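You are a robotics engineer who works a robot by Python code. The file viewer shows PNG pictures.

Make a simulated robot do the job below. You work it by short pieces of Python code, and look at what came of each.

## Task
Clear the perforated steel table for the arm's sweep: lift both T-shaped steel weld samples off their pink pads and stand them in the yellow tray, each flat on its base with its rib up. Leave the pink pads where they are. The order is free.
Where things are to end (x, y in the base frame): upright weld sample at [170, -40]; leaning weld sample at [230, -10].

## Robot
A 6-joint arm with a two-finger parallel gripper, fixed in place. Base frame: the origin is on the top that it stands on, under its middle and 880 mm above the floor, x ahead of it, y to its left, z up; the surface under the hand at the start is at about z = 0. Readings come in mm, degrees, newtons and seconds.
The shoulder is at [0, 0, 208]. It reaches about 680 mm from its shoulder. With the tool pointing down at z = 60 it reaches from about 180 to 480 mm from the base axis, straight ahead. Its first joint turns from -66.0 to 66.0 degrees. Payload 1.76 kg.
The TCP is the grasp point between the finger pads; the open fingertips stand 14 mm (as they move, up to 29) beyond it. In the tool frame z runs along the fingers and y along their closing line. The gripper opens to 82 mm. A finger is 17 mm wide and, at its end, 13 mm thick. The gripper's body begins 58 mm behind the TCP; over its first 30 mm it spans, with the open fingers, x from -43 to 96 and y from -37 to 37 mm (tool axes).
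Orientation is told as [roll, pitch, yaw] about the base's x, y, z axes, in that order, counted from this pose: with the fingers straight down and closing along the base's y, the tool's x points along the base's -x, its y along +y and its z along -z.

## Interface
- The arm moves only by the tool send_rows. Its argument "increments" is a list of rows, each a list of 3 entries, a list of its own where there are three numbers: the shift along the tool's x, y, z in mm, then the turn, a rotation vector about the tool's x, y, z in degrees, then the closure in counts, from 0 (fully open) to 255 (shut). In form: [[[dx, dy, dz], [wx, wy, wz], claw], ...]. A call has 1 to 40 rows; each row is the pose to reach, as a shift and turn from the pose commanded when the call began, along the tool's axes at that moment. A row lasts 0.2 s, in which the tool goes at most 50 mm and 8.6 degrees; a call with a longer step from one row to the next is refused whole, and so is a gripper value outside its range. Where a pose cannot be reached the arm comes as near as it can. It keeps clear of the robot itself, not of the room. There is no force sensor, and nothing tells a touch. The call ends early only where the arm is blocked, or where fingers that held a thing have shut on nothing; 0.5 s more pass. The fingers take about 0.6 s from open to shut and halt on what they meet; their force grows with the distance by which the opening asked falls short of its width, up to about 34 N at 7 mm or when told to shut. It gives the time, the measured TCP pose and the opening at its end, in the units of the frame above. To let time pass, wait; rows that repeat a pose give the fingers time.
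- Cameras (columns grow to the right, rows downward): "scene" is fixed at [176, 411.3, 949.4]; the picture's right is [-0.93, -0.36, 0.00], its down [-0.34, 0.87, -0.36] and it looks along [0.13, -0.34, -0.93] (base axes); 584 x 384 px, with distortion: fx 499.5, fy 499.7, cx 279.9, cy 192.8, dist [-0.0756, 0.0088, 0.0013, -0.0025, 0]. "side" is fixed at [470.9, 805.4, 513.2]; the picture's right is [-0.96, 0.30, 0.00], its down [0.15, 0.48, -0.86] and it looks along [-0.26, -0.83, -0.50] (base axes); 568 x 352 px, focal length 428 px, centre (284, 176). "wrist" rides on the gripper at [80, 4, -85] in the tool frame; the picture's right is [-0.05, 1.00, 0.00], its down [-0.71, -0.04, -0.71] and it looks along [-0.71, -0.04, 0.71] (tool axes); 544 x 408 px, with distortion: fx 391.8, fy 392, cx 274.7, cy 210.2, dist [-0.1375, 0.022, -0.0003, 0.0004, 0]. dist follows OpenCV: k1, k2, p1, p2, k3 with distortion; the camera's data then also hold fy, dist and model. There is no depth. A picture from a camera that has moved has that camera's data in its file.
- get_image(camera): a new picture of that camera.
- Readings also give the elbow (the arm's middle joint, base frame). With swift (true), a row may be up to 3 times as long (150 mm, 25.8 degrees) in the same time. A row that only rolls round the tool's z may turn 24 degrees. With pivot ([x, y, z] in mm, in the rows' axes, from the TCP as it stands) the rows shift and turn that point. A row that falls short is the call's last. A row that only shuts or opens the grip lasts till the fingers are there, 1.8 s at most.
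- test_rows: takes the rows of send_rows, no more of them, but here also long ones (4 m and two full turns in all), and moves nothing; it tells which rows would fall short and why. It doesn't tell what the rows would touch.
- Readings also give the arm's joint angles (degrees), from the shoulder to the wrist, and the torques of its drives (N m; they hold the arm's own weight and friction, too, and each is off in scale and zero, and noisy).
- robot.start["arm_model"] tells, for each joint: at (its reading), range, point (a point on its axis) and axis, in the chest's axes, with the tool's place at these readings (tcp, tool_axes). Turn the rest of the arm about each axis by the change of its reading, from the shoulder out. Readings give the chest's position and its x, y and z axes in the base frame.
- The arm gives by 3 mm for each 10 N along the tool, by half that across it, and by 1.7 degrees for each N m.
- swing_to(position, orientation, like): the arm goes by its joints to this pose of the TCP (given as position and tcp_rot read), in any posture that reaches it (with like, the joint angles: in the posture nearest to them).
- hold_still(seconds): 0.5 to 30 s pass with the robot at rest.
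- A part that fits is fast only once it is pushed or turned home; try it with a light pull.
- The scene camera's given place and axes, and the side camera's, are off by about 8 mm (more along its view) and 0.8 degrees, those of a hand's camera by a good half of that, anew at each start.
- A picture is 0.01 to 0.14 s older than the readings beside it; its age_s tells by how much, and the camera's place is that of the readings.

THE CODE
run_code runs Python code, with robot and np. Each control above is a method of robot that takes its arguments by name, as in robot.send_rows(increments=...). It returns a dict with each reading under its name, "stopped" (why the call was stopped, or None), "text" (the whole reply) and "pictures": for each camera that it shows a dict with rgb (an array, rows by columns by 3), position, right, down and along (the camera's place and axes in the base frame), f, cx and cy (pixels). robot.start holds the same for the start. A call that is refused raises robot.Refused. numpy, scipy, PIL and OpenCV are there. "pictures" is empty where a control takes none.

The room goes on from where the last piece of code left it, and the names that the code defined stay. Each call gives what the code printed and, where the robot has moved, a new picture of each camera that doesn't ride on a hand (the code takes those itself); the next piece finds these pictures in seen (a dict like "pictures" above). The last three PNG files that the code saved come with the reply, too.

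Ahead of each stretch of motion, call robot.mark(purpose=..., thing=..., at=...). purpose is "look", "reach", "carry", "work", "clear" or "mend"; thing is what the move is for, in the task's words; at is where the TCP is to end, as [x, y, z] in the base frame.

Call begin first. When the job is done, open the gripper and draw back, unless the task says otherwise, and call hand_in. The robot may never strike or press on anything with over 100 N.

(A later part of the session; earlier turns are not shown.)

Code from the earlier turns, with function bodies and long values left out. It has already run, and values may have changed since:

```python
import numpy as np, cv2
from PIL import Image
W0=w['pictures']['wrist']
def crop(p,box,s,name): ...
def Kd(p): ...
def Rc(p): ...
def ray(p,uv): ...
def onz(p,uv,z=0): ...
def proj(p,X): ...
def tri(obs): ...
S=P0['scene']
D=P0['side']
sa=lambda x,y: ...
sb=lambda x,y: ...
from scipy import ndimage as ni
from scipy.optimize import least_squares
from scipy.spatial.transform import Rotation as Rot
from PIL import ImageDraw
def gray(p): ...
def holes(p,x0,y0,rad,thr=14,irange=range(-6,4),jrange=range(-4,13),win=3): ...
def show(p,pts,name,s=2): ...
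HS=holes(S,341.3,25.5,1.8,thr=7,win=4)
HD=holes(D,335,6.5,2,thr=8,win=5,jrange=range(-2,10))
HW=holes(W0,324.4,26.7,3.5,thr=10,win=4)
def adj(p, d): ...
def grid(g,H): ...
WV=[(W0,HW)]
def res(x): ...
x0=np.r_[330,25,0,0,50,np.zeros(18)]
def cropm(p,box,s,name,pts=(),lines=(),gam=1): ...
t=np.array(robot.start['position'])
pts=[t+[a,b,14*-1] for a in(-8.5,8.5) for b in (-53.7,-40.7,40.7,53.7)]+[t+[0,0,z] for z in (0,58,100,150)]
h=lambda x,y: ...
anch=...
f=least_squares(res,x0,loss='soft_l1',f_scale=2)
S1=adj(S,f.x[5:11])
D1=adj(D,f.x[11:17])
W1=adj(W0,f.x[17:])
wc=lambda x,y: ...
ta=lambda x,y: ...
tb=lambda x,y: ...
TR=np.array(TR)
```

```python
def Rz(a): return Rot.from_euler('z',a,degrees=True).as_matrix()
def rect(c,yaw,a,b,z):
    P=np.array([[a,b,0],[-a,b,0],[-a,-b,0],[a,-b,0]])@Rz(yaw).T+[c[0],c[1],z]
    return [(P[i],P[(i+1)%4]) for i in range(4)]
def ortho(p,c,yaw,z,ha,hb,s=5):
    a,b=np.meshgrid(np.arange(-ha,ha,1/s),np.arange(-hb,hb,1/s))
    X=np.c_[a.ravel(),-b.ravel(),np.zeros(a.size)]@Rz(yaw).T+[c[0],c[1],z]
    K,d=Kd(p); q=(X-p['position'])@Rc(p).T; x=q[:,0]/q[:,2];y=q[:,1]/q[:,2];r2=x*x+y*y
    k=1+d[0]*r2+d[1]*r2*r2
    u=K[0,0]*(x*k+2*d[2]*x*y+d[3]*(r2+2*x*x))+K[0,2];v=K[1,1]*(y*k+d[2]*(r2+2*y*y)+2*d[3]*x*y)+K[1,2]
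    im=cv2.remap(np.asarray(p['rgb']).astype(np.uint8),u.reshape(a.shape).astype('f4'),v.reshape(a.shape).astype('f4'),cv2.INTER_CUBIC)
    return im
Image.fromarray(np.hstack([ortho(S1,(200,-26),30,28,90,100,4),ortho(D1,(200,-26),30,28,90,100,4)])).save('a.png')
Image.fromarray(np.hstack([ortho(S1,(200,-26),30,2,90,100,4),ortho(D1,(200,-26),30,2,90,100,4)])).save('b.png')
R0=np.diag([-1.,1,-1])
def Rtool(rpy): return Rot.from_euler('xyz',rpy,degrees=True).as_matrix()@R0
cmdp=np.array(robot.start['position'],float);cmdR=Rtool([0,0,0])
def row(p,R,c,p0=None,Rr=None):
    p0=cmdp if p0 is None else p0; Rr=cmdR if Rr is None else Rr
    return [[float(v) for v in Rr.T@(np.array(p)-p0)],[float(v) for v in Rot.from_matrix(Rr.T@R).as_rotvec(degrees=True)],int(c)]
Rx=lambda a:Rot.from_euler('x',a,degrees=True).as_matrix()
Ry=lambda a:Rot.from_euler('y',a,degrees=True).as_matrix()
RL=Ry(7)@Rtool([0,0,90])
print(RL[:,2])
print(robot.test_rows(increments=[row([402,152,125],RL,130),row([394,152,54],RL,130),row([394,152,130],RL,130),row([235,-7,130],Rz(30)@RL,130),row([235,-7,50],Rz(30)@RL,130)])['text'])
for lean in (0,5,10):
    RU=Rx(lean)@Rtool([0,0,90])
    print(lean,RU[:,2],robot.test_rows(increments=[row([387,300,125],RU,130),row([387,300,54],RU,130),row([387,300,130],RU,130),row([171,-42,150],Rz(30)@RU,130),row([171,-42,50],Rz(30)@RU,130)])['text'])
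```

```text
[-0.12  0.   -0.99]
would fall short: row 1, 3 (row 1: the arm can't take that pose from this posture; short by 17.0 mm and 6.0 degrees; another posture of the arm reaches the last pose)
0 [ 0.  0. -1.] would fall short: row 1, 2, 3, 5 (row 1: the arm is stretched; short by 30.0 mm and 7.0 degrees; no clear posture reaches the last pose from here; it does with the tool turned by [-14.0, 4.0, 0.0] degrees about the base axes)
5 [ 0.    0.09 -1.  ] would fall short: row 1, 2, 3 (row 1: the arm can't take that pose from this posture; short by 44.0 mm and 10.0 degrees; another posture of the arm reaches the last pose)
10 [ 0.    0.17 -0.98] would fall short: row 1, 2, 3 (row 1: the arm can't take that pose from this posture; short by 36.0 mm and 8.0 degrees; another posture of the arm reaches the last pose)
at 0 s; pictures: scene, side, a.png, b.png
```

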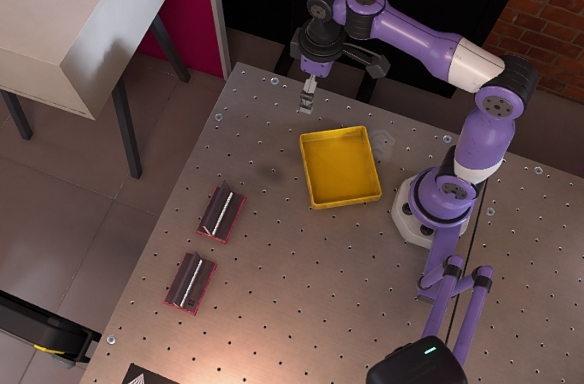

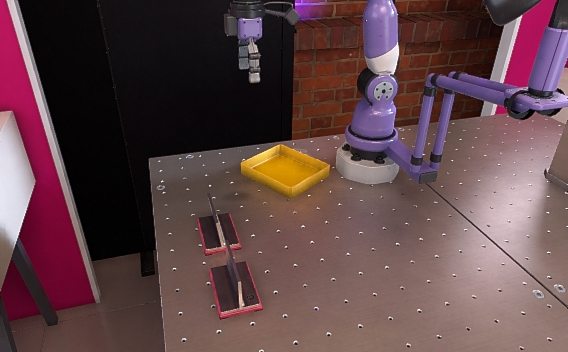

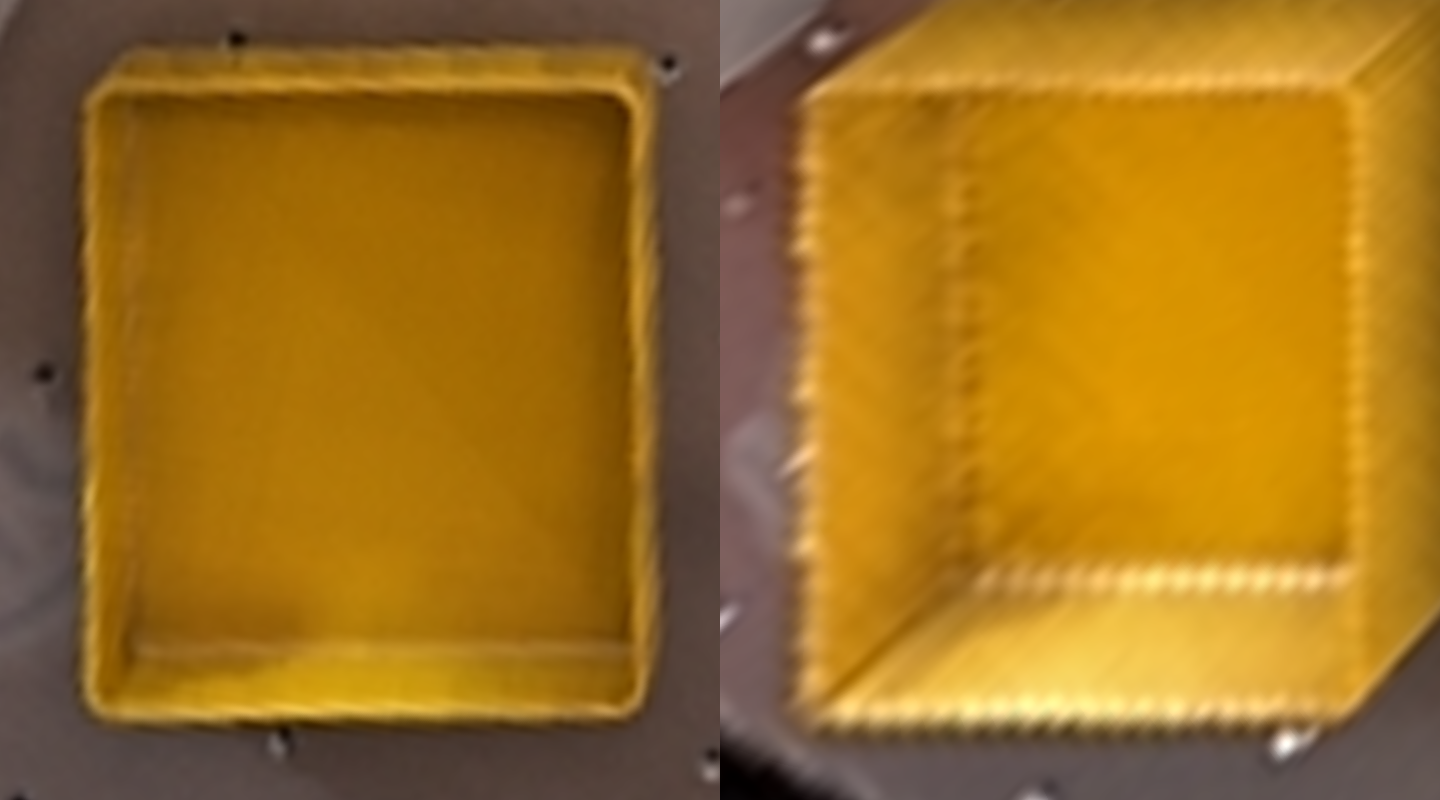

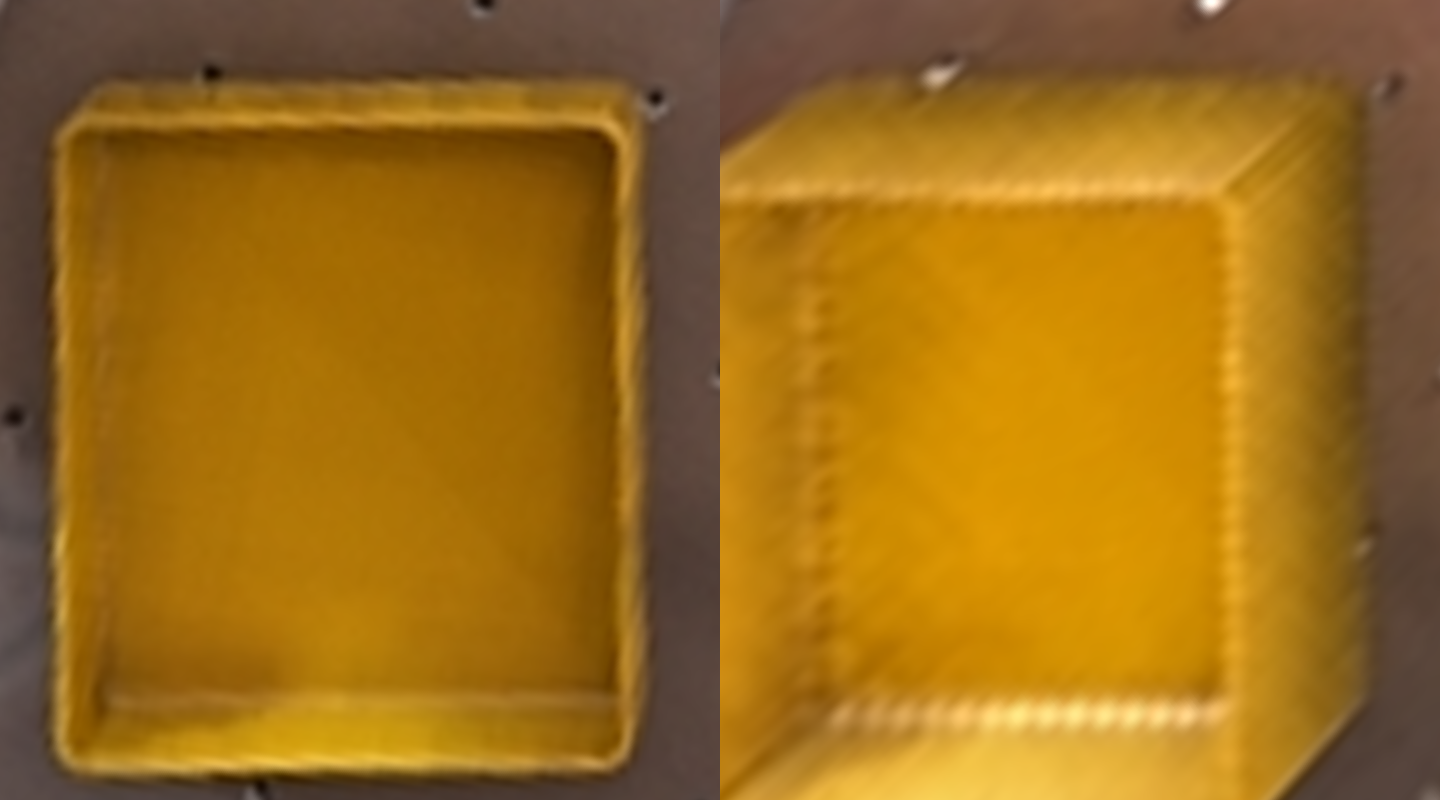

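```python
AM=robot.start['arm_model'];CH=np.array([0,0,208.])
idx=[0,1,3,4,5,6]
def fk(q6):
    q=np.array(AM['at'],float);q[idx]=q6
    R=np.eye(3);tt=np.zeros(3)
    for i in idx:
        a=np.array(AM['axis'][i]);a/=np.linalg.norm(a);p=np.array(AM['point'][i])
        Ri=Rot.from_rotvec(a*np.radians(q[i]-AM['at'][i])).as_matrix()
        tt=tt+R@(p-Ri@p);R=R@Ri
    return R@np.array(AM['tcp'])+tt+CH,R@np.array(AM['tool_axes']).T
lo,hi=np.array(AM['range'])[idx].T
def ik(p,R,q0=None):
    q0=np.array(AM['at'])[idx] if q0 is None else q0
    def r(q):
        a,B=fk(q);return np.r_[a-p,3*Rot.from_matrix(B.T@R).as_rotvec(degrees=True)]
    s=least_squares(r,np.clip(q0,lo+.01,hi-.01),bounds=(lo,hi));return s.x,np.linalg.norm(s.fun)
np.set_printoptions(precision=1)
for lean in (0,10,15,20,25):
    RL=Ry(7)@Rx(lean)@Rtool([0,0,90]);RU=Rx(lean)@Rtool([0,0,90])
    print('lean',lean)
    for n,p,R in [('Lpre',[400,152-50*np.tan(np.radians(lean)),104],RL),('L',[394,152,54],RL),('Lup',[394,152,80],RL),('Lover',[233,-7,100],Rz(30)@RL),('Lpl',[233,-7,50],Rz(30)@RL),
      ('Upre',[387,300-50*np.tan(np.radians(lean)),104],RU),('U',[387,300,54],RU),('Uup',[387,300,80],RU),('Uover',[173,-42,130],Rz(30)@RU),('Upl',[173,-42,50],Rz(30)@RU)]:
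        q,e=ik(np.array(p),R);print('  ',n,q,round(e,1))
```

```text
lean 0
   Lpre [-16.4  56.6  43.4 -30.6  86.2 -43.2] 0.3
   L [-19.   55.7  56.4  -8.5  74.4 -62.9] 0.0
   Lup [-18.7  53.5  54.2 -11.5  78.7 -60.2] 0.0
   Lover [  -2.3    5.6  124.6    5.8   55.9 -122.4] 0.0
   Lpl [  -2.    14.4  127.9    4.5   43.9 -121. ] 0.0
   Upre [-37.8  73.2  11.8  -0.   92.4 -52.2] 10.2
   U [-37.8  79.1  11.8  -0.1  87.7 -52.2] 5.8
   Uup [-37.8  76.1  11.8  -0.1  90.3 -52.2] 7.6
   Uover [  13.6  -17.9  139.7   -0.    58.2 -133.6] 0.0
   Upl [  13.6   -0.7  147.    -0.    34.2 -133.6] 2.0
lean 10
   Lpre [ -8.8  56.5  45.  -58.1  77.2 -23.6] 2.5
   L [-12.4  54.5  59.9 -30.5  67.4 -48.9] 0.0
   Lup [-11.6  53.2  56.3 -38.1  71.6 -41.6] 0.0
   Lover [   6.7    9.9  120.    -8.1   61.5 -119.4] 0.0
   Lpl [   6.4   18.3  123.    -6.2   50.1 -121.4] 0.0
   Upre [-29.8  63.9  30.4 -38.6  76.7 -21.8] 4.6
   U [-31.3  70.9  28.4 -30.9  73.2 -28.5] 0.0
   Uup [-30.9  68.4  27.2 -36.   75.8 -23.4] 3.0
   Uover [  23.9  -10.5  134.3  -13.3   63.7 -132.4] 0.0
   Upl [  22.6    4.9  141.5   -8.1   41.2 -137.7] 0.0
lean 15
   Lpre [ -5.5  57.9  43.7 -67.6  73.1 -17.5] 1.9
   L [ -9.4  54.6  61.1 -38.2  63.7 -45. ] 0.0
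   Lup [ -8.8  53.4  57.2 -45.9  67.6 -37.3] 0.0
   Lover [  10.9   12.8  117.4  -15.8   64.1 -116.6] 0.0
   Lpl [  10.2   20.9  120.2  -11.8   53.3 -120.7] 0.0
   Upre [-26.6  63.6  31.7 -48.3  72.  -15.8] 0.5
   U [-29.6  65.1  40.3 -30.7  63.8 -31.6] 0.0
   Uup [-28.6  66.6  31.6 -41.2  69.8 -21.2] 0.0
   Uover [  28.    -6.3  131.5  -20.    66.3 -130.5] 0.0
   Upl [  26.2    8.6  138.2  -11.8   45.1 -138.7] 0.0
lean 20
   Lpre [ -2.3  59.8  41.5 -75.6  69.  -12.9] 0.9
   L [ -6.7  55.   62.  -44.6  59.8 -42.4] 0.0
   Lup [ -6.1  53.7  58.2 -51.9  63.4 -34.8] 0.0
   Lover [  14.7   16.1  114.6  -24.    66.5 -112.9] 0.0
   Lpl [  13.7   23.9  117.3  -17.7   56.4 -119.2] 0.0
   Upre [-24.6  56.3  46.6 -41.7  62.1 -25.7] 0.0
   U [-27.5  62.2  47.2 -33.3  56.5 -32.3] 0.0
   Uup [-27.   61.1  43.2 -38.5  60.7 -26.8] 0.0
   Uover [  31.6   -1.8  128.6  -26.8   68.9 -127.8] 0.0
   Upl [  29.2   12.4  134.8  -15.5   49.1 -138.9] 0.0
lean 25
   Lpre [  0.5  59.8  43.4 -77.5  64.4 -14.4] 0.0
   L [ -4.1  55.8  62.7 -50.2  56.  -40.6] 0.0
   Lup [ -3.7  54.3  59.2 -56.7  59.1 -33.4] 0.0
   Lover [  18.4   19.9  111.5  -33.1   68.7 -107.9] 0.0
   Lpl [  17.    27.3  114.2  -24.1   59.4 -116.9] 0.0
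   Upre [-22.   53.1  54.1 -43.   54.9 -28.6] 0.0
   U [-25.4  60.4  52.4 -36.4  49.9 -32.9] 0.0
   Uup [-25.1  58.6  49.7 -40.2  53.6 -28.5] 0.0
   Uover [  34.7    3.   125.6  -34.2   71.3 -124.1] 0.0
   Upl [  31.9   16.5  131.3  -19.3   52.9 -138.6] 0.0
at 0 s; pictures: none, as the robot has not moved
```

```python
def ease(n,a=.25):
    tt=np.linspace(0,1,2001);v=np.minimum(1,np.minimum(tt/a,(1-tt)/a));s=np.cumsum(v);s/=s[-1]
    return np.interp(np.arange(1,n+1)/n,tt,s)
def slerp(A,B,s): return A@Rot.from_rotvec(Rot.from_matrix(A.T@B).as_rotvec()*s).as_matrix()
qnow=np.array(AM['at'])[idx]
def check(poses,verbose=True):
    q=qnow.copy();pp,RR=cmdp,cmdR
    for p,R,c in poses:
        q,e=ik(p,R,q)
        if verbose: print(np.array(p),q,round(e,1),'step',round(np.linalg.norm(p-pp),1),round(np.degrees(Rot.from_matrix(RR.T@R).magnitude()),1),c)
        pp,RR=p,R
    print(robot.test_rows(increments=[row(*z) for z in poses])['text'])
def go(poses):
    global cmdp,cmdR,qnow,last
    last=robot.send_rows(increments=[row(*z) for z in poses])
    cmdp,cmdR=np.array(poses[-1][0],float),poses[-1][1]
    qnow=np.array(last['joint angles'])[idx]
    print(last['text']);print('stopped',last['stopped'],'cmd',cmdp,Rot.from_matrix(cmdR@R0).as_euler('xyz',degrees=True))
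    return last
TL=Ry(7)@Rx(-2)
RL=TL@Rtool([0,0,90])
pre=np.array([400.3,113,108])
poses=[]
for s in ease(14,.22):
    poses.append((cmdp+(pre-cmdp)*s,slerp(np.eye(3),TL,s**3)@Rtool([0,0,90*s]),int(130*s)))
check(poses)
```

```text
[277.2 -41.6 251.3] [ 8.5  1.2 92.7 -0.  86.1 -9.9] 0.0 step 3.7 1.3 1
[282.8 -34.5 244.8] [  7.    2.3  92.9  -0.   84.8 -12.3] 0.0 step 11.1 4.0 7
[292.1 -22.9 234. ] [  4.5   4.4  93.    0.   82.7 -16.6] 0.0 step 18.4 6.7 17
[303.5  -8.5 220.7] [  1.6   7.3  92.6   0.1  80.2 -22. ] 0.0 step 22.7 8.2 29
[314.9   5.9 207.4] [ -1.2  10.5  91.6   0.3  78.1 -27.7] 0.0 step 22.7 8.2 41
[326.4  20.2 194. ] [ -3.7  14.2  89.9   0.4  76.4 -33.5] 0.0 step 22.7 8.3 53
[337.8  34.6 180.7] [ -6.   18.3  87.5   0.6  75.1 -39.6] 0.0 step 22.7 8.3 65
[349.3  49.  167.4] [ -8.2  22.7  84.3   0.8  74.5 -45.8] 0.0 step 22.7 8.3 76
[360.7  63.3 154.1] [-10.2  27.6  80.1   0.9  74.6 -52.2] 0.0 step 22.7 8.3 88
[372.2  77.7 140.7] [-12.   33.1  74.8   0.9  75.6 -58.7] 0.0 step 22.7 8.3 100
[383.6  92.1 127.4] [-13.7  39.1  68.    0.9  77.6 -65.2] 0.0 step 22.7 8.4 112
[392.9 103.7 116.6] [-14.9  44.8  61.    0.6  80.3 -70.5] 0.0 step 18.4 6.8 122
[398.5 110.7 110.1] [-15.6  48.6  55.9   0.3  82.4 -73.5] 0.0 step 11.0 4.1 128
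[400.3 113.  108. ] [-15.8  50.   54.    0.2  83.3 -74.5] 0.0 step 3.7 1.4 130
every row is in reach
at 0 s; pictures: scene, side
```

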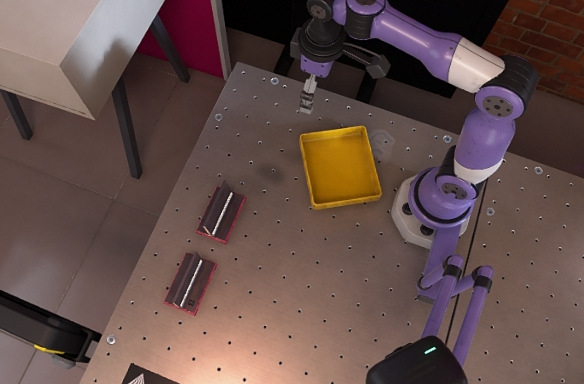

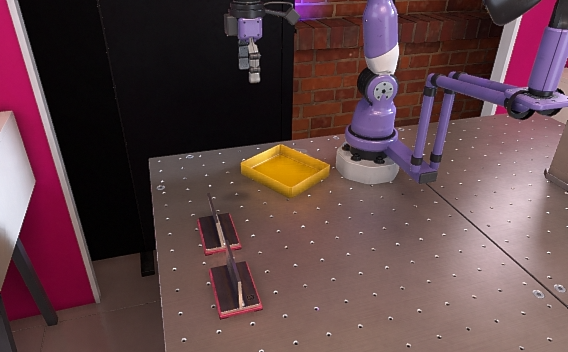

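```python
robot.mark(purpose='reach',thing='leaning weld sample',at=[394,152,54])
r1=go(poses)
WA=robot.get_image(camera='wrist')['pictures']['wrist']
print({k:v for k,v in WA.items() if k!='rgb'})
WA1=adj(WA,f.x[17:])
cropm(WA1,(0,0,544,408),2,'c.png',[[394.9,103,63],[394.8,202.7,63],[388.3,103,10],[387.7,251,63],[387.4,350,63],[359,103,10],[418,103,10]])
```

```text
time: 3.2
position: [400.2, 113.3, 107.7]
tcp_rot: [7.0, 2.0, 90.4]
width: 39.8
joint angles: [-15.9, 49.7, 0.0, 54.5, 0.3, 83.1, -74.7]
joint torques: [0.7, -9.67, -0.16, -3.87, -0.06, 0.23, 0.12]
elbow: [186.3, 50.9, 340.8]
joints allow a turn about the tool's z of: [250.0, -100.0]
chest position: [-0.0, 0.8, 208.2]
chest axes: [[1.0, 0.0, 0.0], [0.0, 1.0, 0.0], [0.0, 0.0, 1.0]]
stopped None cmd [400.3 113.  108. ] [ 7.   2.  90.2]
{'position': array([406.3,  36.6, 195.4]), 'right': array([-1. ,  0.1,  0.1]), 'down': array([0.1, 0.7, 0.7]), 'along': array([-0.1,  0.7, -0.7]), 'f': 391.8, 'cx': 274.7, 'cy': 210.2, 'fy': 392.0, 'dist': array([-0.1,  0. , -0. ,  0. ,  0. ]), 'model': 'radial', 'age_s': 0.041}
at 3 s; pictures: scene, side, c.png
```

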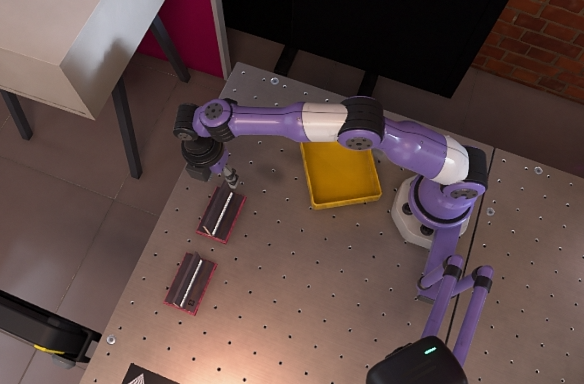

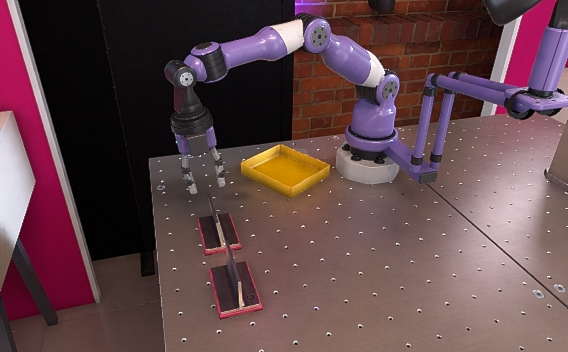

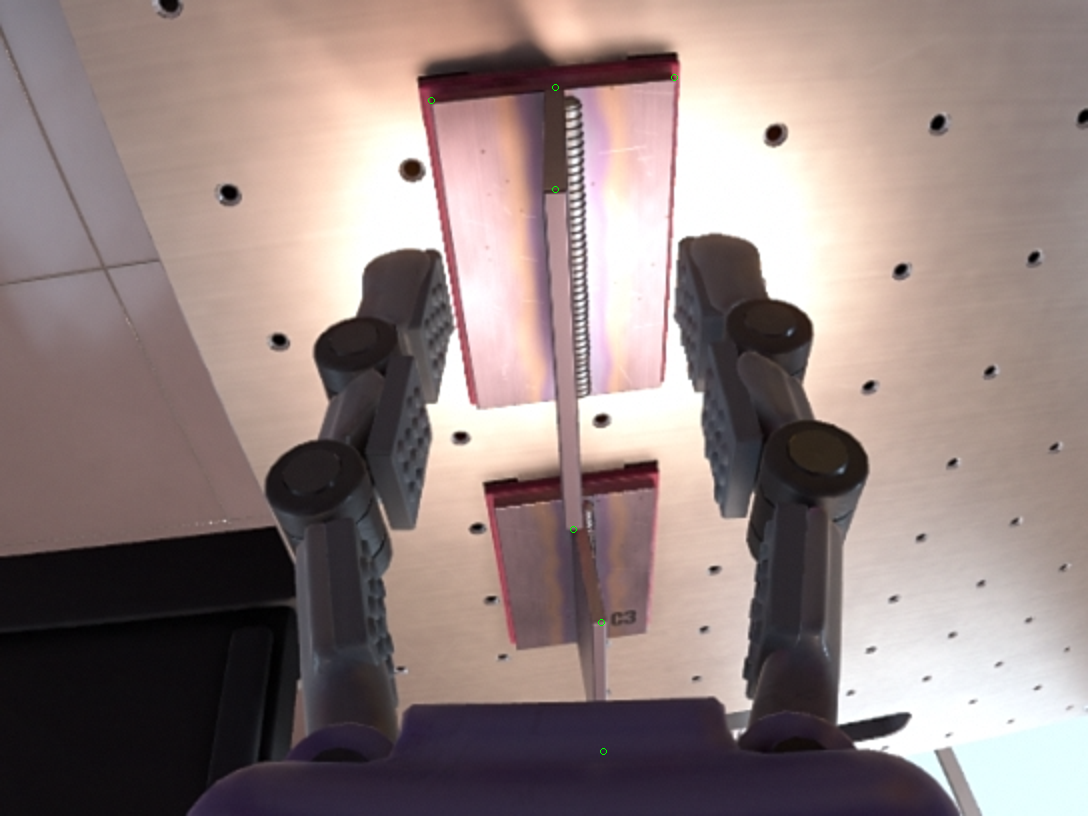

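```python
np.set_printoptions(precision=2)
HA=holes(WA1,f.x[0],f.x[1],4,thr=10,win=5,jrange=range(0,8))
man=np.array([h(*q) for q in [(229,194),(412,169),(775,134),(939,124),(279,341)]])
Xm=onz(WA1,man,f.x[3]);ij=np.round((Xm[:,:2]-f.x[:2])/50)
have={(a,b) for a,b in HA[:,:2]}
HA=np.vstack([HA]+[np.r_[a,b] for a,b in zip(ij,man) if tuple(a) not in have])
print(len(HA));WV=[(W0,HW),(WA,HA)]
f=least_squares(res,f.x,loss='soft_l1',f_scale=2)
print(f.x[:5],f.x[5:11],f.x[11:17],f.x[17:],np.sqrt(np.mean(f.fun**2)))
S1=adj(S,f.x[5:11]);D1=adj(D,f.x[11:17]);W1=adj(W0,f.x[17:]);WA1=adj(WA,f.x[17:])
print('Ltop -y',tri([(S1,sa(524,72)),(D1,sb(200,95)),(W1,wc(374,697)),(WA1,h(555.5,192))]))
print('Ltop +y',tri([(S1,sa(374,396)),(D1,sb(263,303)),(WA1,h(573,528))]))
print('Utop -y',tri([(S1,sa(322,572)),(D1,sb(331,422)),(WA1,h(600,624))]))
print('Utop +y',tri([(S1,sa(166,934)),(D1,sb(416,712))]))
X,e=tri([(W1,wc(302,234)),(WA1,h(673,81)),(D1,sb(340,232))]);print('Lbase',X,e)
print(onz(WA1,[h(673,81),h(432,103),h(478,407),h(661,386),h(545,92),h(563,90)],X[2]))
print(onz(WA1,[h(653,489),h(495,507),h(517,648),h(646,633)],X[2]))
print(onz(WA1,[h(545,193),h(566,191)],63))
TR=np.array([tri([(S1,ta(*a)),(D1,tb(*b))])[0] for a,b in [((168,240),(90,266)),((677,170),(405,115)),((811,712),(798,281)),((277,800),(486,463))]]);print(TR,TR.mean(0))
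cropm(WA1,(195,15,355,215),5,'a.png')
cropm(W1,(230,0,310,40),12,'b.png')
```

```text
16
[326.6   24.89   0.11  -2.5   50.17] [ 6.39  0.38 -2.08 -0.33  0.43  0.06] [ 2.32  2.8   5.6  -0.4   0.54 -0.57] [-2.12  1.06 -2.24 -0.22 -0.12  0.08] 0.594202512694523
Ltop -y (array([395.13, 104.22,  61.49]), [array([0. , 0.3]), array([-0.1, -0.3]), array([-0.1, -0.4]), array([-0.6, -0.1])])
Ltop +y (array([395.07, 203.76,  61.85]), [array([0.3, 0.1]), array([-0.3, -0. ]), array([-0.1,  0.2])])
Utop -y (array([387.94, 253.12,  62.01]), [array([0.2, 0.5]), array([-0.5, -0.3]), array([-0. , -0.4])])
Utop +y (array([387.58, 351.91,  61.79]), [array([-0.3, -0.3]), array([0.5, 0.1])])
Lbase [359.01 104.26   7.91] [array([ 0. , -0.1]), array([-0.3,  0. ]), array([ 0., -0.])]
[[358.88 104.26   7.91]
 [418.23 104.06   7.91]
 [418.2  203.2    7.91]
 [358.24 203.63   7.91]
 [390.7  104.25   7.91]
 [386.28 104.18   7.91]]
[[359.03 253.75   7.91]
 [417.76 252.56   7.91]
 [418.03 351.42   7.91]
 [358.2  353.7    7.91]]
[[397.02 103.5   63.  ]
 [393.06 103.54  63.  ]]
[[ 296.91  -59.15   25.82]
 [ 179.65 -127.6    26.11]
 [ 101.92    6.37   25.99]
 [ 219.23   75.95   25.88]] [199.43 -26.11  25.95]
at 3 s; pictures: a.png, b.png
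```

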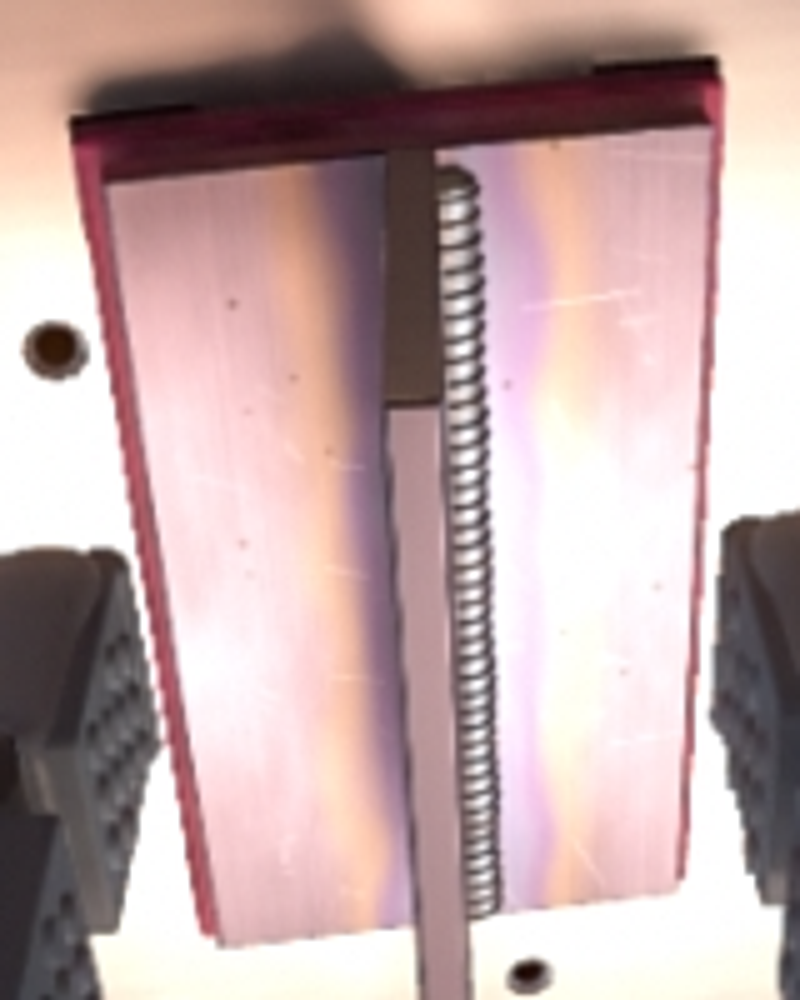

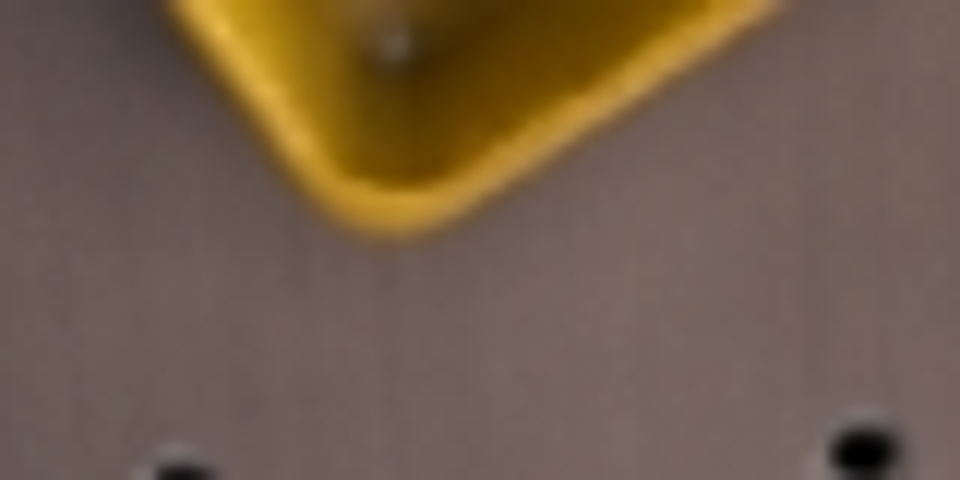

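```python
def bez(P,s):
    P=[np.array(p,float) for p in P]
    while len(P)>1: P=[a+(b-a)*s for a,b in zip(P[:-1],P[1:])]
    return P[0]
gL=np.array([394.0,154.3,53.])
poses=[(bez([cmdp,[398.5,152,90],gL],s),RL,int(130+45*s)) for s in ease(7,.35)]
poses+=[(gL,RL,175)]
q=qnow
for p,R,c in poses: q,e=ik(p,R,q);assert e<.1
robot.mark(purpose='reach',thing='leaning weld sample',at=[float(v) for v in gL])
go(poses+[(gL,RL,255)])
WB=robot.get_image(camera='wrist')['pictures']['wrist'];WB1=adj(WB,f.x[17:])
cropm(WB1,(0,0,544,408),2,'c.png',[[395.1,104.2,61.6],[395.1,203.8,61.7],[418.2,203.3,7.9],[358.3,203.6,7.9]])
```

```text
time: 5.5
position: [394.3, 154.0, 51.8]
tcp_rot: [6.8, 2.1, 90.4]
width: 5.2
joint angles: [-21.0, 56.2, 0.0, 55.5, -1.8, 75.3, -67.6]
joint torques: [0.64, -9.98, 0.1, -3.48, -0.09, 0.13, 0.08]
elbow: [190.0, 73.4, 313.2]
joints allow a turn about the tool's z of: [240.0, -100.0]
chest position: [-0.0, 0.8, 208.2]
chest axes: [[1.0, 0.0, 0.0], [0.0, 1.0, 0.0], [0.0, 0.0, 1.0]]
stopped None cmd [394.  154.3  53. ] [ 7.    1.99 90.24]
at 6 s; pictures: scene, side, c.png
```

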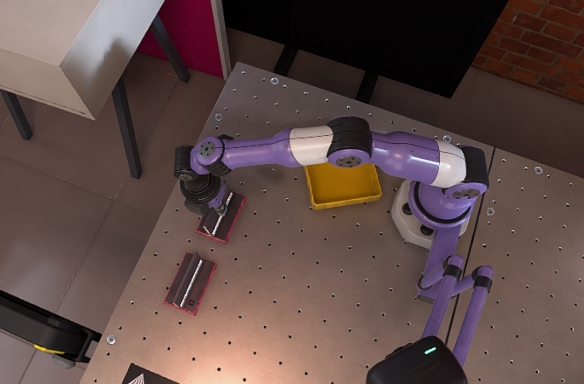

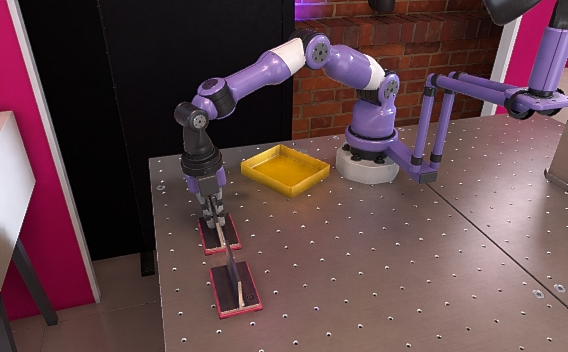

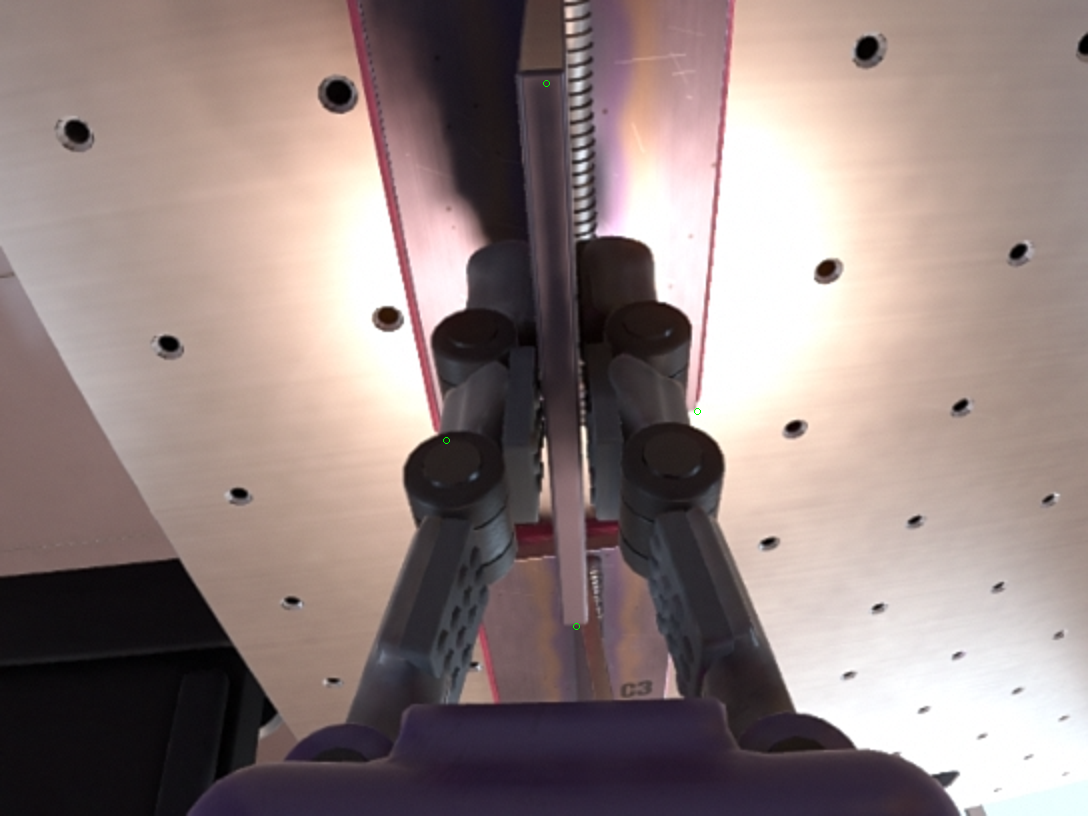

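```python
HB=holes(WB1,f.x[0],f.x[1],6,thr=8,win=6,jrange=range(0,7))
print(len(HB));WV=[(W0,HW),(WA,HA),(WB,HB)]
def refit():
    global f,S1,D1,W1,TR
    f=least_squares(res,f.x,loss='soft_l1',f_scale=2)
    print(f.x[:5],f.x[5:11],f.x[11:17],f.x[17:],np.sqrt(np.mean(f.fun**2)))
    S1=adj(S,f.x[5:11]);D1=adj(D,f.x[11:17]);W1=adj(W0,f.x[17:])
    TR=np.array([tri([(S1,ta(*a)),(D1,tb(*b))])[0] for a,b in [((168,240),(90,266)),((677,170),(405,115)),((811,712),(798,281)),((277,800),(486,463))]]);print('tray',TR.mean(0))
refit()
def arc(P,n,a=.25):
    u=np.linspace(0,1,400);Q=np.array([bez(P,s) for s in u]);L=np.r_[0,np.cumsum(np.linalg.norm(np.diff(Q,axis=0),axis=1))];L/=L[-1]
    return [(bez(P,np.interp(s,L,u)),s) for s in ease(n,a)]
def sm(s,a,b):
    x=np.clip((s-a)/(b-a),0,1);return x*x*(3-2*x)
TY=30.2
overL=np.array([232.3,-6.8,86.])
poses=[(p,Rz(TY*sm(s,.08,.95))@RL,255) for p,s in arc([gL,gL+[0,0,45],[375,135,125],[245,5,125],overL],14,.3)]
q=qnow
for p,R,c in poses:
    q,e=ik(p,R,q);print(p,q,round(e,2));assert e<.1
tt=robot.test_rows(increments=[row(*z) for z in poses])['text'];print(tt)
if 'every row' in tt:
    robot.mark(purpose='carry',thing='leaning weld sample',at=[232.3,-6.8,49])
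    go(poses)
    WC=robot.get_image(camera='wrist')['pictures']['wrist'];WC1=adj(WC,f.x[17:])
    cropm(WC1,(0,0,544,408),2,'c.png',lines=rect(TR.mean(0),TY,68.3,78.4,TR[:,2].mean()))
```

```text
11
[326.39  24.24  -0.14  -3.37  50.36] [ 4.94  0.38 -5.13 -0.34  0.52  0.29] [-0.62  3.22  2.64 -0.41  0.75 -0.45] [-1.47  1.27 -3.3  -0.14 -0.42  0.16] 0.6786880453913481
tray [198.52 -26.42  25.18]
[393.96 154.26  56.25] [-20.8   56.37  54.51  -2.59  76.35 -66.86] 0.0
[393.21 153.5   65.9 ] [-20.72  55.15  54.5   -2.79  77.59 -66.73] 0.0
[388.94 149.2   80.77] [-20.4   51.99  56.75  -2.75  78.5  -67.18] 0.0
[377.13 137.33  95.7 ] [-19.71  45.95  63.98  -1.33  77.33 -70.59] 0.0
[359.47 119.63 105.72] [-18.67  38.78  73.93   0.94  74.56 -77.02] 0.0
[340.68 100.83 111.09] [-17.47  32.27  83.38   3.06  71.55 -84.68] 0.0
[321.58  81.74 113.61] [-16.08  26.33  92.12   4.88  68.54 -92.83] 0.0
[302.38  62.58 113.96] [ -14.41   20.86  100.26    6.34   65.54 -100.93] 0.0
[283.21  43.47 112.31] [ -12.37   15.83  107.89    7.39   62.52 -108.47] 0.0
[264.28  24.65 108.35] [  -9.88   11.38  114.99    8.02   59.42 -114.95] 0.0
[248.81   9.33 102.39] [  -7.38    8.33  120.57    8.2    56.54 -119.19] 0.0
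[238.51  -0.81  95.33] [  -5.43    6.93  124.3     8.09   54.02 -121.24] 0.0
[233.46  -5.7   88.78] [  -4.39    6.82  126.3     7.89   52.05 -121.96] 0.0
[232.3  -6.8  86. ] [  -4.14    7.02  126.85    7.79   51.29 -122.07] 0.0
every row is in reach
time: 8.7
position: [231.8, -7.4, 86.0]
tcp_rot: [7.1, 1.8, 120.3]
width: 4.8
joint angles: [-3.9, 7.0, 0.0, 127.0, 7.6, 51.4, -122.0]
joint torques: [0.41, -6.48, 0.03, -3.16, 0.19, 0.08, 0.07]
elbow: [52.8, 2.8, 433.7]
joints allow a turn about the tool's z of: [290.0, -50.0]
chest position: [-0.0, 0.8, 208.2]
chest axes: [[1.0, 0.0, 0.0], [0.0, 1.0, 0.0], [0.0, 0.0, 1.0]]
stopped None cmd [232.3  -6.8  86. ] [  7.     1.99 120.44]
at 9 s; pictures: scene, side, c.png
```

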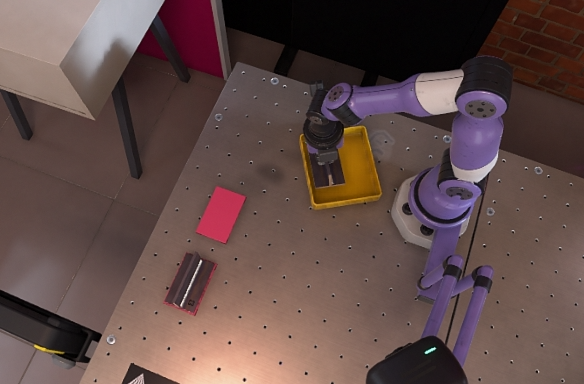

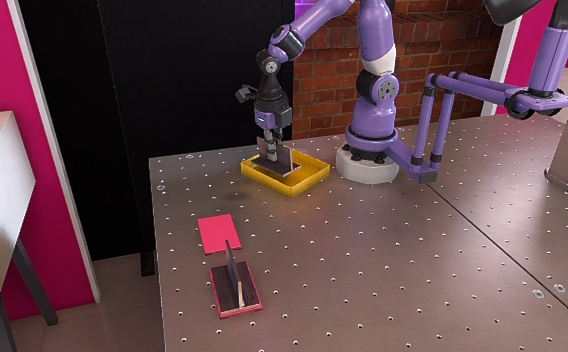

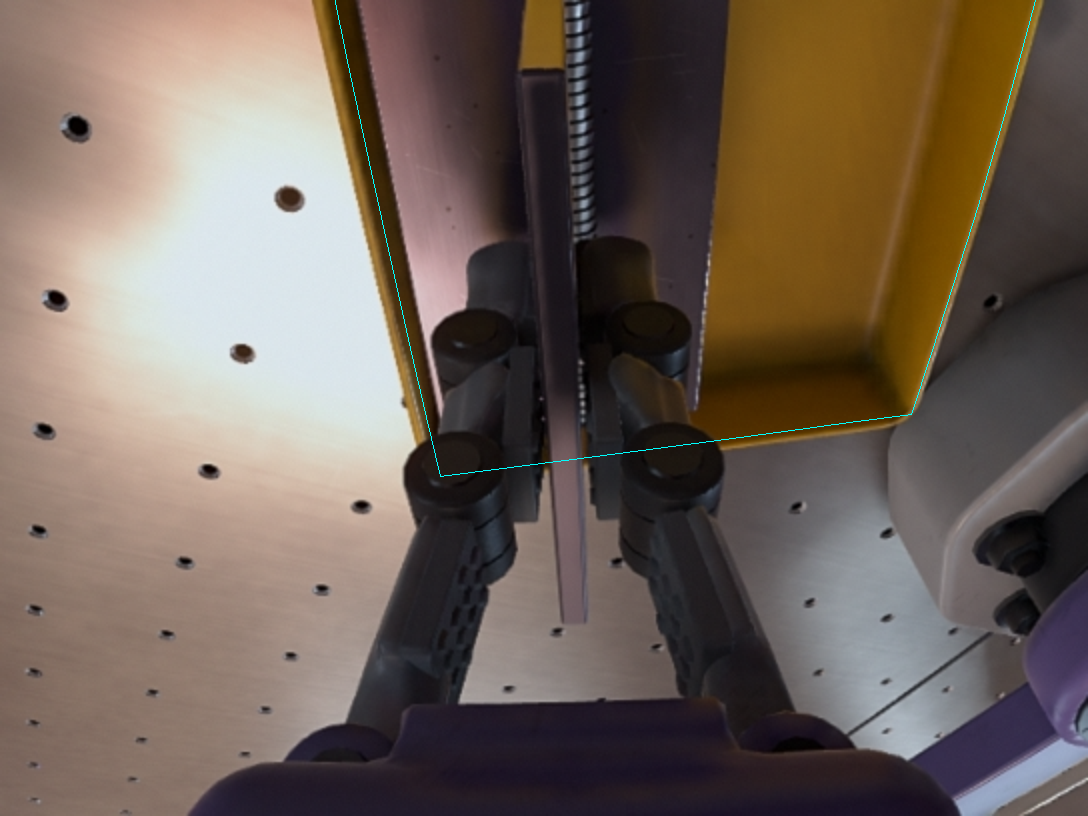

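```python
G=np.array([327,25,0,0,50.])   # table frame
def pnp(p,H):
    s=least_squares(lambda d:np.r_[(proj(adj(p,d),grid(G,H))-H[:,2:]).ravel()/.5,d/np.array([20,20,20,2,2,2])],np.zeros(6),loss='soft_l1',f_scale=2)
    q=adj(p,s.x);print('pnp',len(H),q['position']-p['position'],s.x[3:],np.sqrt(np.mean(s.fun**2))*.5);return q
def manH(p,L):
    m=np.array([h(*q) for q in L]);X=onz(p,m,-2);return np.c_[np.round((X[:,:2]-G[:2])/50),m]
St=pnp(S1,HS);Dt=pnp(D1,HD)
HC=manH(WC1,[(76,127),(289,198),(55,299),(242,353),(44,429),(209,470),(361,506),(38,530),(185,562),(321,589),(35,609),(167,634),(290,656),(797,507),(810,602),(886,618),(992,301),(557,632),(508,689),(265,709),(152,692),(33,672)])
WCt=pnp(WC1,HC)
HB2=manH(WB1,[(75,133),(338,93),(869,49),(168,346),(388,318),(828,270),(1020,252),(238,495),(794,428),(961,406),(291,602),(769,542),(915,521),(1049,499),(878,607),(998,587),(332,681),(849,675),(958,655)])
WBt=pnp(adj(WB,f.x[17:]),HB2)
WAt=pnp(adj(WA,f.x[17:]),HA);W0t=pnp(W1,HW)
TRt=np.array([tri([(St,ta(*a)),(Dt,tb(*b))])[0] for a,b in [((168,240),(90,266)),((677,170),(405,115)),((811,712),(798,281)),((277,800),(486,463))]]);TC=TRt.mean(0);print(TC)
tf=lambda X:(np.array(X)-[TC[0],TC[1],0])@Rz(TY)
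print('rim',tf(onz(WCt,[h(321,5),h(362,210),h(415,425),h(1037,5),h(985,180),h(925,385),h(730,446),h(880,424)],TC[2])))
Xb,e=tri([(W0t,wc(302,234)),(WAt,h(673,81)),(Dt,sb(340,232))]);print(Xb,e)
BL=onz(WAt,[h(673,81),h(432,103),h(478,407),h(661,386)],Xb[2]);print('base on pad',BL)
def carry(X,a,b): return ((X-a['position'])@Rc(a).T)@Rc(b)+b['position']
print('base now',tf(carry(BL,WBt,WCt)))
print('floor edge', [ (z,tf(onz(WCt,[h(945,5),h(875,330)],z))[:,0], tf(onz(St,[ta(700,430)],z))[:,0]) for z in (2,4,6)])
print('floor corner',tri([(WCt,h(866,362)),(St,ta(772,716))]))
cropm(WCt,(340,0,544,240),4,'c.png',gam=.7)
```

```text
pnp 99 [ 0.29 -2.66 -3.43] [-0.   -0.08 -0.12] 0.1957983050183698
pnp 58 [-1.97 -4.6  -0.42] [ 0.01 -0.1  -0.08] 0.17770766619799175
pnp 22 [0.72 0.84 1.93] [ 0.01  0.17 -0.08] 0.22582588659675024
pnp 19 [0.65 1.19 2.13] [-0.01  0.3  -0.07] 0.22886312359677577
pnp 16 [0.92 0.59 1.29] [-0.02  0.24 -0.01] 0.15267574274007778
pnp 28 [-0.17  0.77 -0.87] [-0.35  0.12 -0.01] 0.2005220993106338
[200.15 -25.59  28.34]
rim [[ 69.66 -43.92  28.34]
 [ 70.5   -3.42  28.34]
 [ 70.07  57.58  28.34]
 [-69.13 -35.09  28.34]
 [-68.48   4.09  28.34]
 [-70.09  66.56  28.34]
 [-14.55  80.52  28.34]
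 [-59.61  79.82  28.34]]
[359.45 103.99  10.27] [array([ 0.1, -0. ]), array([-0.2, -0.2]), array([ 0., -0.])]
base on pad [[359.34 104.12  10.27]
 [418.64 103.81  10.27]
 [418.76 202.78  10.27]
 [358.88 203.31  10.27]]
base now [[  1.6  -49.92  43.19]
 [ 60.89 -50.54  42.88]
 [ 61.53  48.42  43.32]
 [  1.66  49.27  43.63]]
floor edge [(2, array([-64.68, -66.69]), array([-64.36])), (4, array([-63.42, -65.41]), array([-63.81])), (6, array([-62.16, -64.13]), array([-63.27]))]
floor corner (array([111.67,   4.52,  11.4 ]), [array([ 1.3, -0.1]), array([-0.3,  0.2])])
at 9 s; pictures: c.png
```

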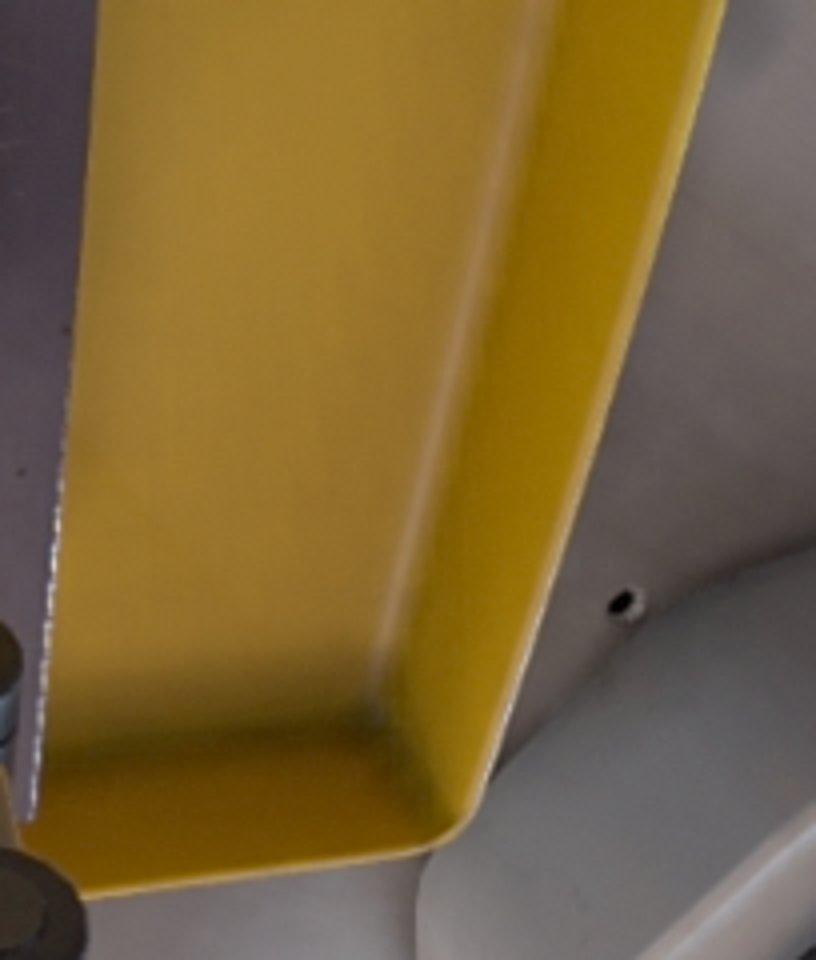

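```python
pL=np.array([232.9,-6.0,47.8])
poses=[(overL+(pL-overL)*s,Rz(TY)@RL,255) for s in (.12,.38,.65,.84,.95,1.)]
robot.mark(purpose='carry',thing='leaning weld sample',at=[float(v) for v in pL])
go(poses)
WD=robot.get_image(camera='wrist')['pictures']['wrist'];WD1=adj(WD,f.x[17:])
HDd=holes(WD1,f.x[0],f.x[1],5,thr=8,win=7,jrange=range(-2,9));print(len(HDd))
WDt=pnp(WD1,HDd);print('base now',tf(carry(BL,WBt,WDt)))
show(WD,HDd[:,2:],'c.png')
```

```text
time: 10.0
position: [233.5, -5.6, 50.0]
tcp_rot: [7.1, 1.9, 120.3]
width: 4.8
joint angles: [-4.2, 13.8, 0.0, 128.6, 6.5, 42.9, -120.2]
joint torques: [0.7, -5.19, -0.03, -2.06, -0.05, -0.3, 0.04]
elbow: [80.3, 3.5, 425.0]
joints allow a turn about the tool's z of: [290.0, -50.0]
chest position: [-0.0, 0.8, 208.2]
chest axes: [[1.0, 0.0, 0.0], [0.0, 1.0, 0.0], [0.0, 0.0, 1.0]]
stopped None cmd [232.9  -6.   47.8] [  7.     1.99 120.44]
8
pnp 8 [0.27 0.35 0.73] [-0.14  0.34 -0.08] 0.16631025711713504
base now [[  4.31 -49.32   7.44]
 [ 63.61 -49.83   7.09]
 [ 64.08  49.13   7.53]
 [  4.21  49.88   7.89]]
at 10 s; pictures: scene, side, c.png
```

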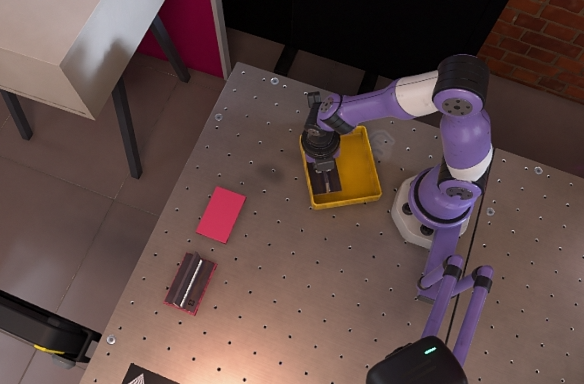

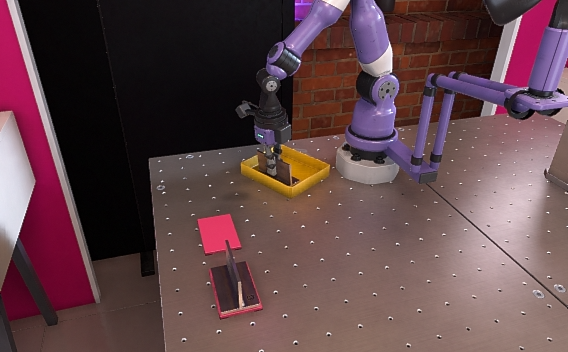

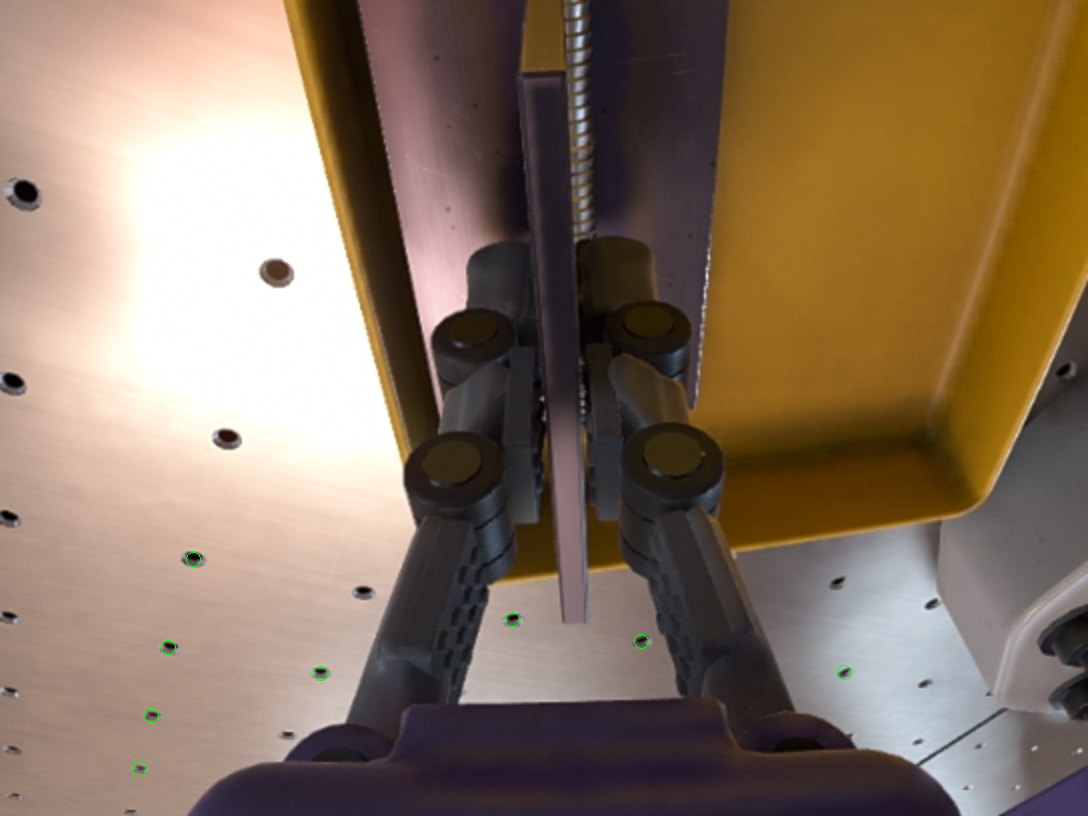

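```python
RP=Rz(TY)@RL;RU=Rz(.2)@Rx(20)@Rtool([0,0,90])
up=pL-58*RP[:,2]
preU=np.array([387.8,262,106.])
path=arc([pL,pL-70*RP[:,2],pL-100*RP[:,2],[290,90,150],preU],15,.25)
poses=[(pL,RP,140)]+[(p,slerp(RP,RU,sm(s,.15,1)),140) for p,s in path]
np.set_printoptions(precision=1)
check(poses)
print([(round(float((p-pL)@RP[:,1]),1),round(float(p[2]))) for p,s in path[:7]])
```

```text
[232.9  -6.   47.8] [  -4.1   14.3  128.9    6.6   42.1 -120.5] 0.0 step 0.0 0.0 140
[233.3  -5.6  52.2] [  -4.2   13.5  128.6    6.7   43.2 -120.5] 0.0 step 4.4 0.0 140
[234.5  -4.3  65.1] [  -4.5   11.2  127.6    7.    46.4 -120.7] 0.0 step 13.1 0.0 140
[237.1  -1.   86.5] [  -5.3    8.   125.4    7.7   51.8 -120.8] 0.0 step 21.8 0.0 140
[244.4  10.2 113.2] [  -7.7    5.8  120.7    8.5   58.8 -119.5] 0.0 step 29.9 0.2 140
[258.4  34.1 129.8] [ -10.7    7.5  114.3    6.    63.8 -113.1] 0.0 step 32.2 2.1 140
[274.4  62.  135.3] [ -12.6   11.2  108.    -0.3   66.  -102.6] 0.0 step 32.6 3.9 140
[290.5  90.3 135.9] [-13.5  15.7 102.   -8.8  66.3 -90. ] 0.0 step 32.6 5.2 140
[306.5 118.7 133.8] [-14.2  20.4  96.2 -17.5  65.2 -77. ] 0.0 step 32.6 5.9 140
[322.5 146.9 130.2] [-15.   25.4  90.4 -24.6  62.9 -65.2] 0.0 step 32.6 6.0 140
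[338.4 175.  125.4] [-16.3  30.5  84.4 -29.5  60.3 -55.1] 0.0 step 32.6 5.7 140
[354.3 203.  119.9] [-18.   36.   77.6 -32.8  58.1 -46.8] 0.0 step 32.6 4.8 140
[368.9 228.8 114.1] [-19.9  41.9  69.6 -35.1  57.4 -40.1] 0.0 step 30.2 3.2 140
[379.4 247.3 109.7] [-21.3  47.1  61.8 -37.1  58.3 -35.2] 0.0 step 21.7 1.3 140
[385.7 258.3 106.9] [-22.1  50.9  55.7 -39.1  59.8 -31.8] 0.0 step 13.0 0.3 140
[387.8 262.  106. ] [-22.4  52.4  53.2 -40.   60.5 -30.4] 0.0 step 4.3 0.0 140
every row is in reach
[(-0.0, 52), (-0.1, 65), (-1.4, 87), (-10.0, 113), (-31.9, 130), (-58.8, 135), (-86.8, 136)]
at 10 s; pictures: scene, side
```

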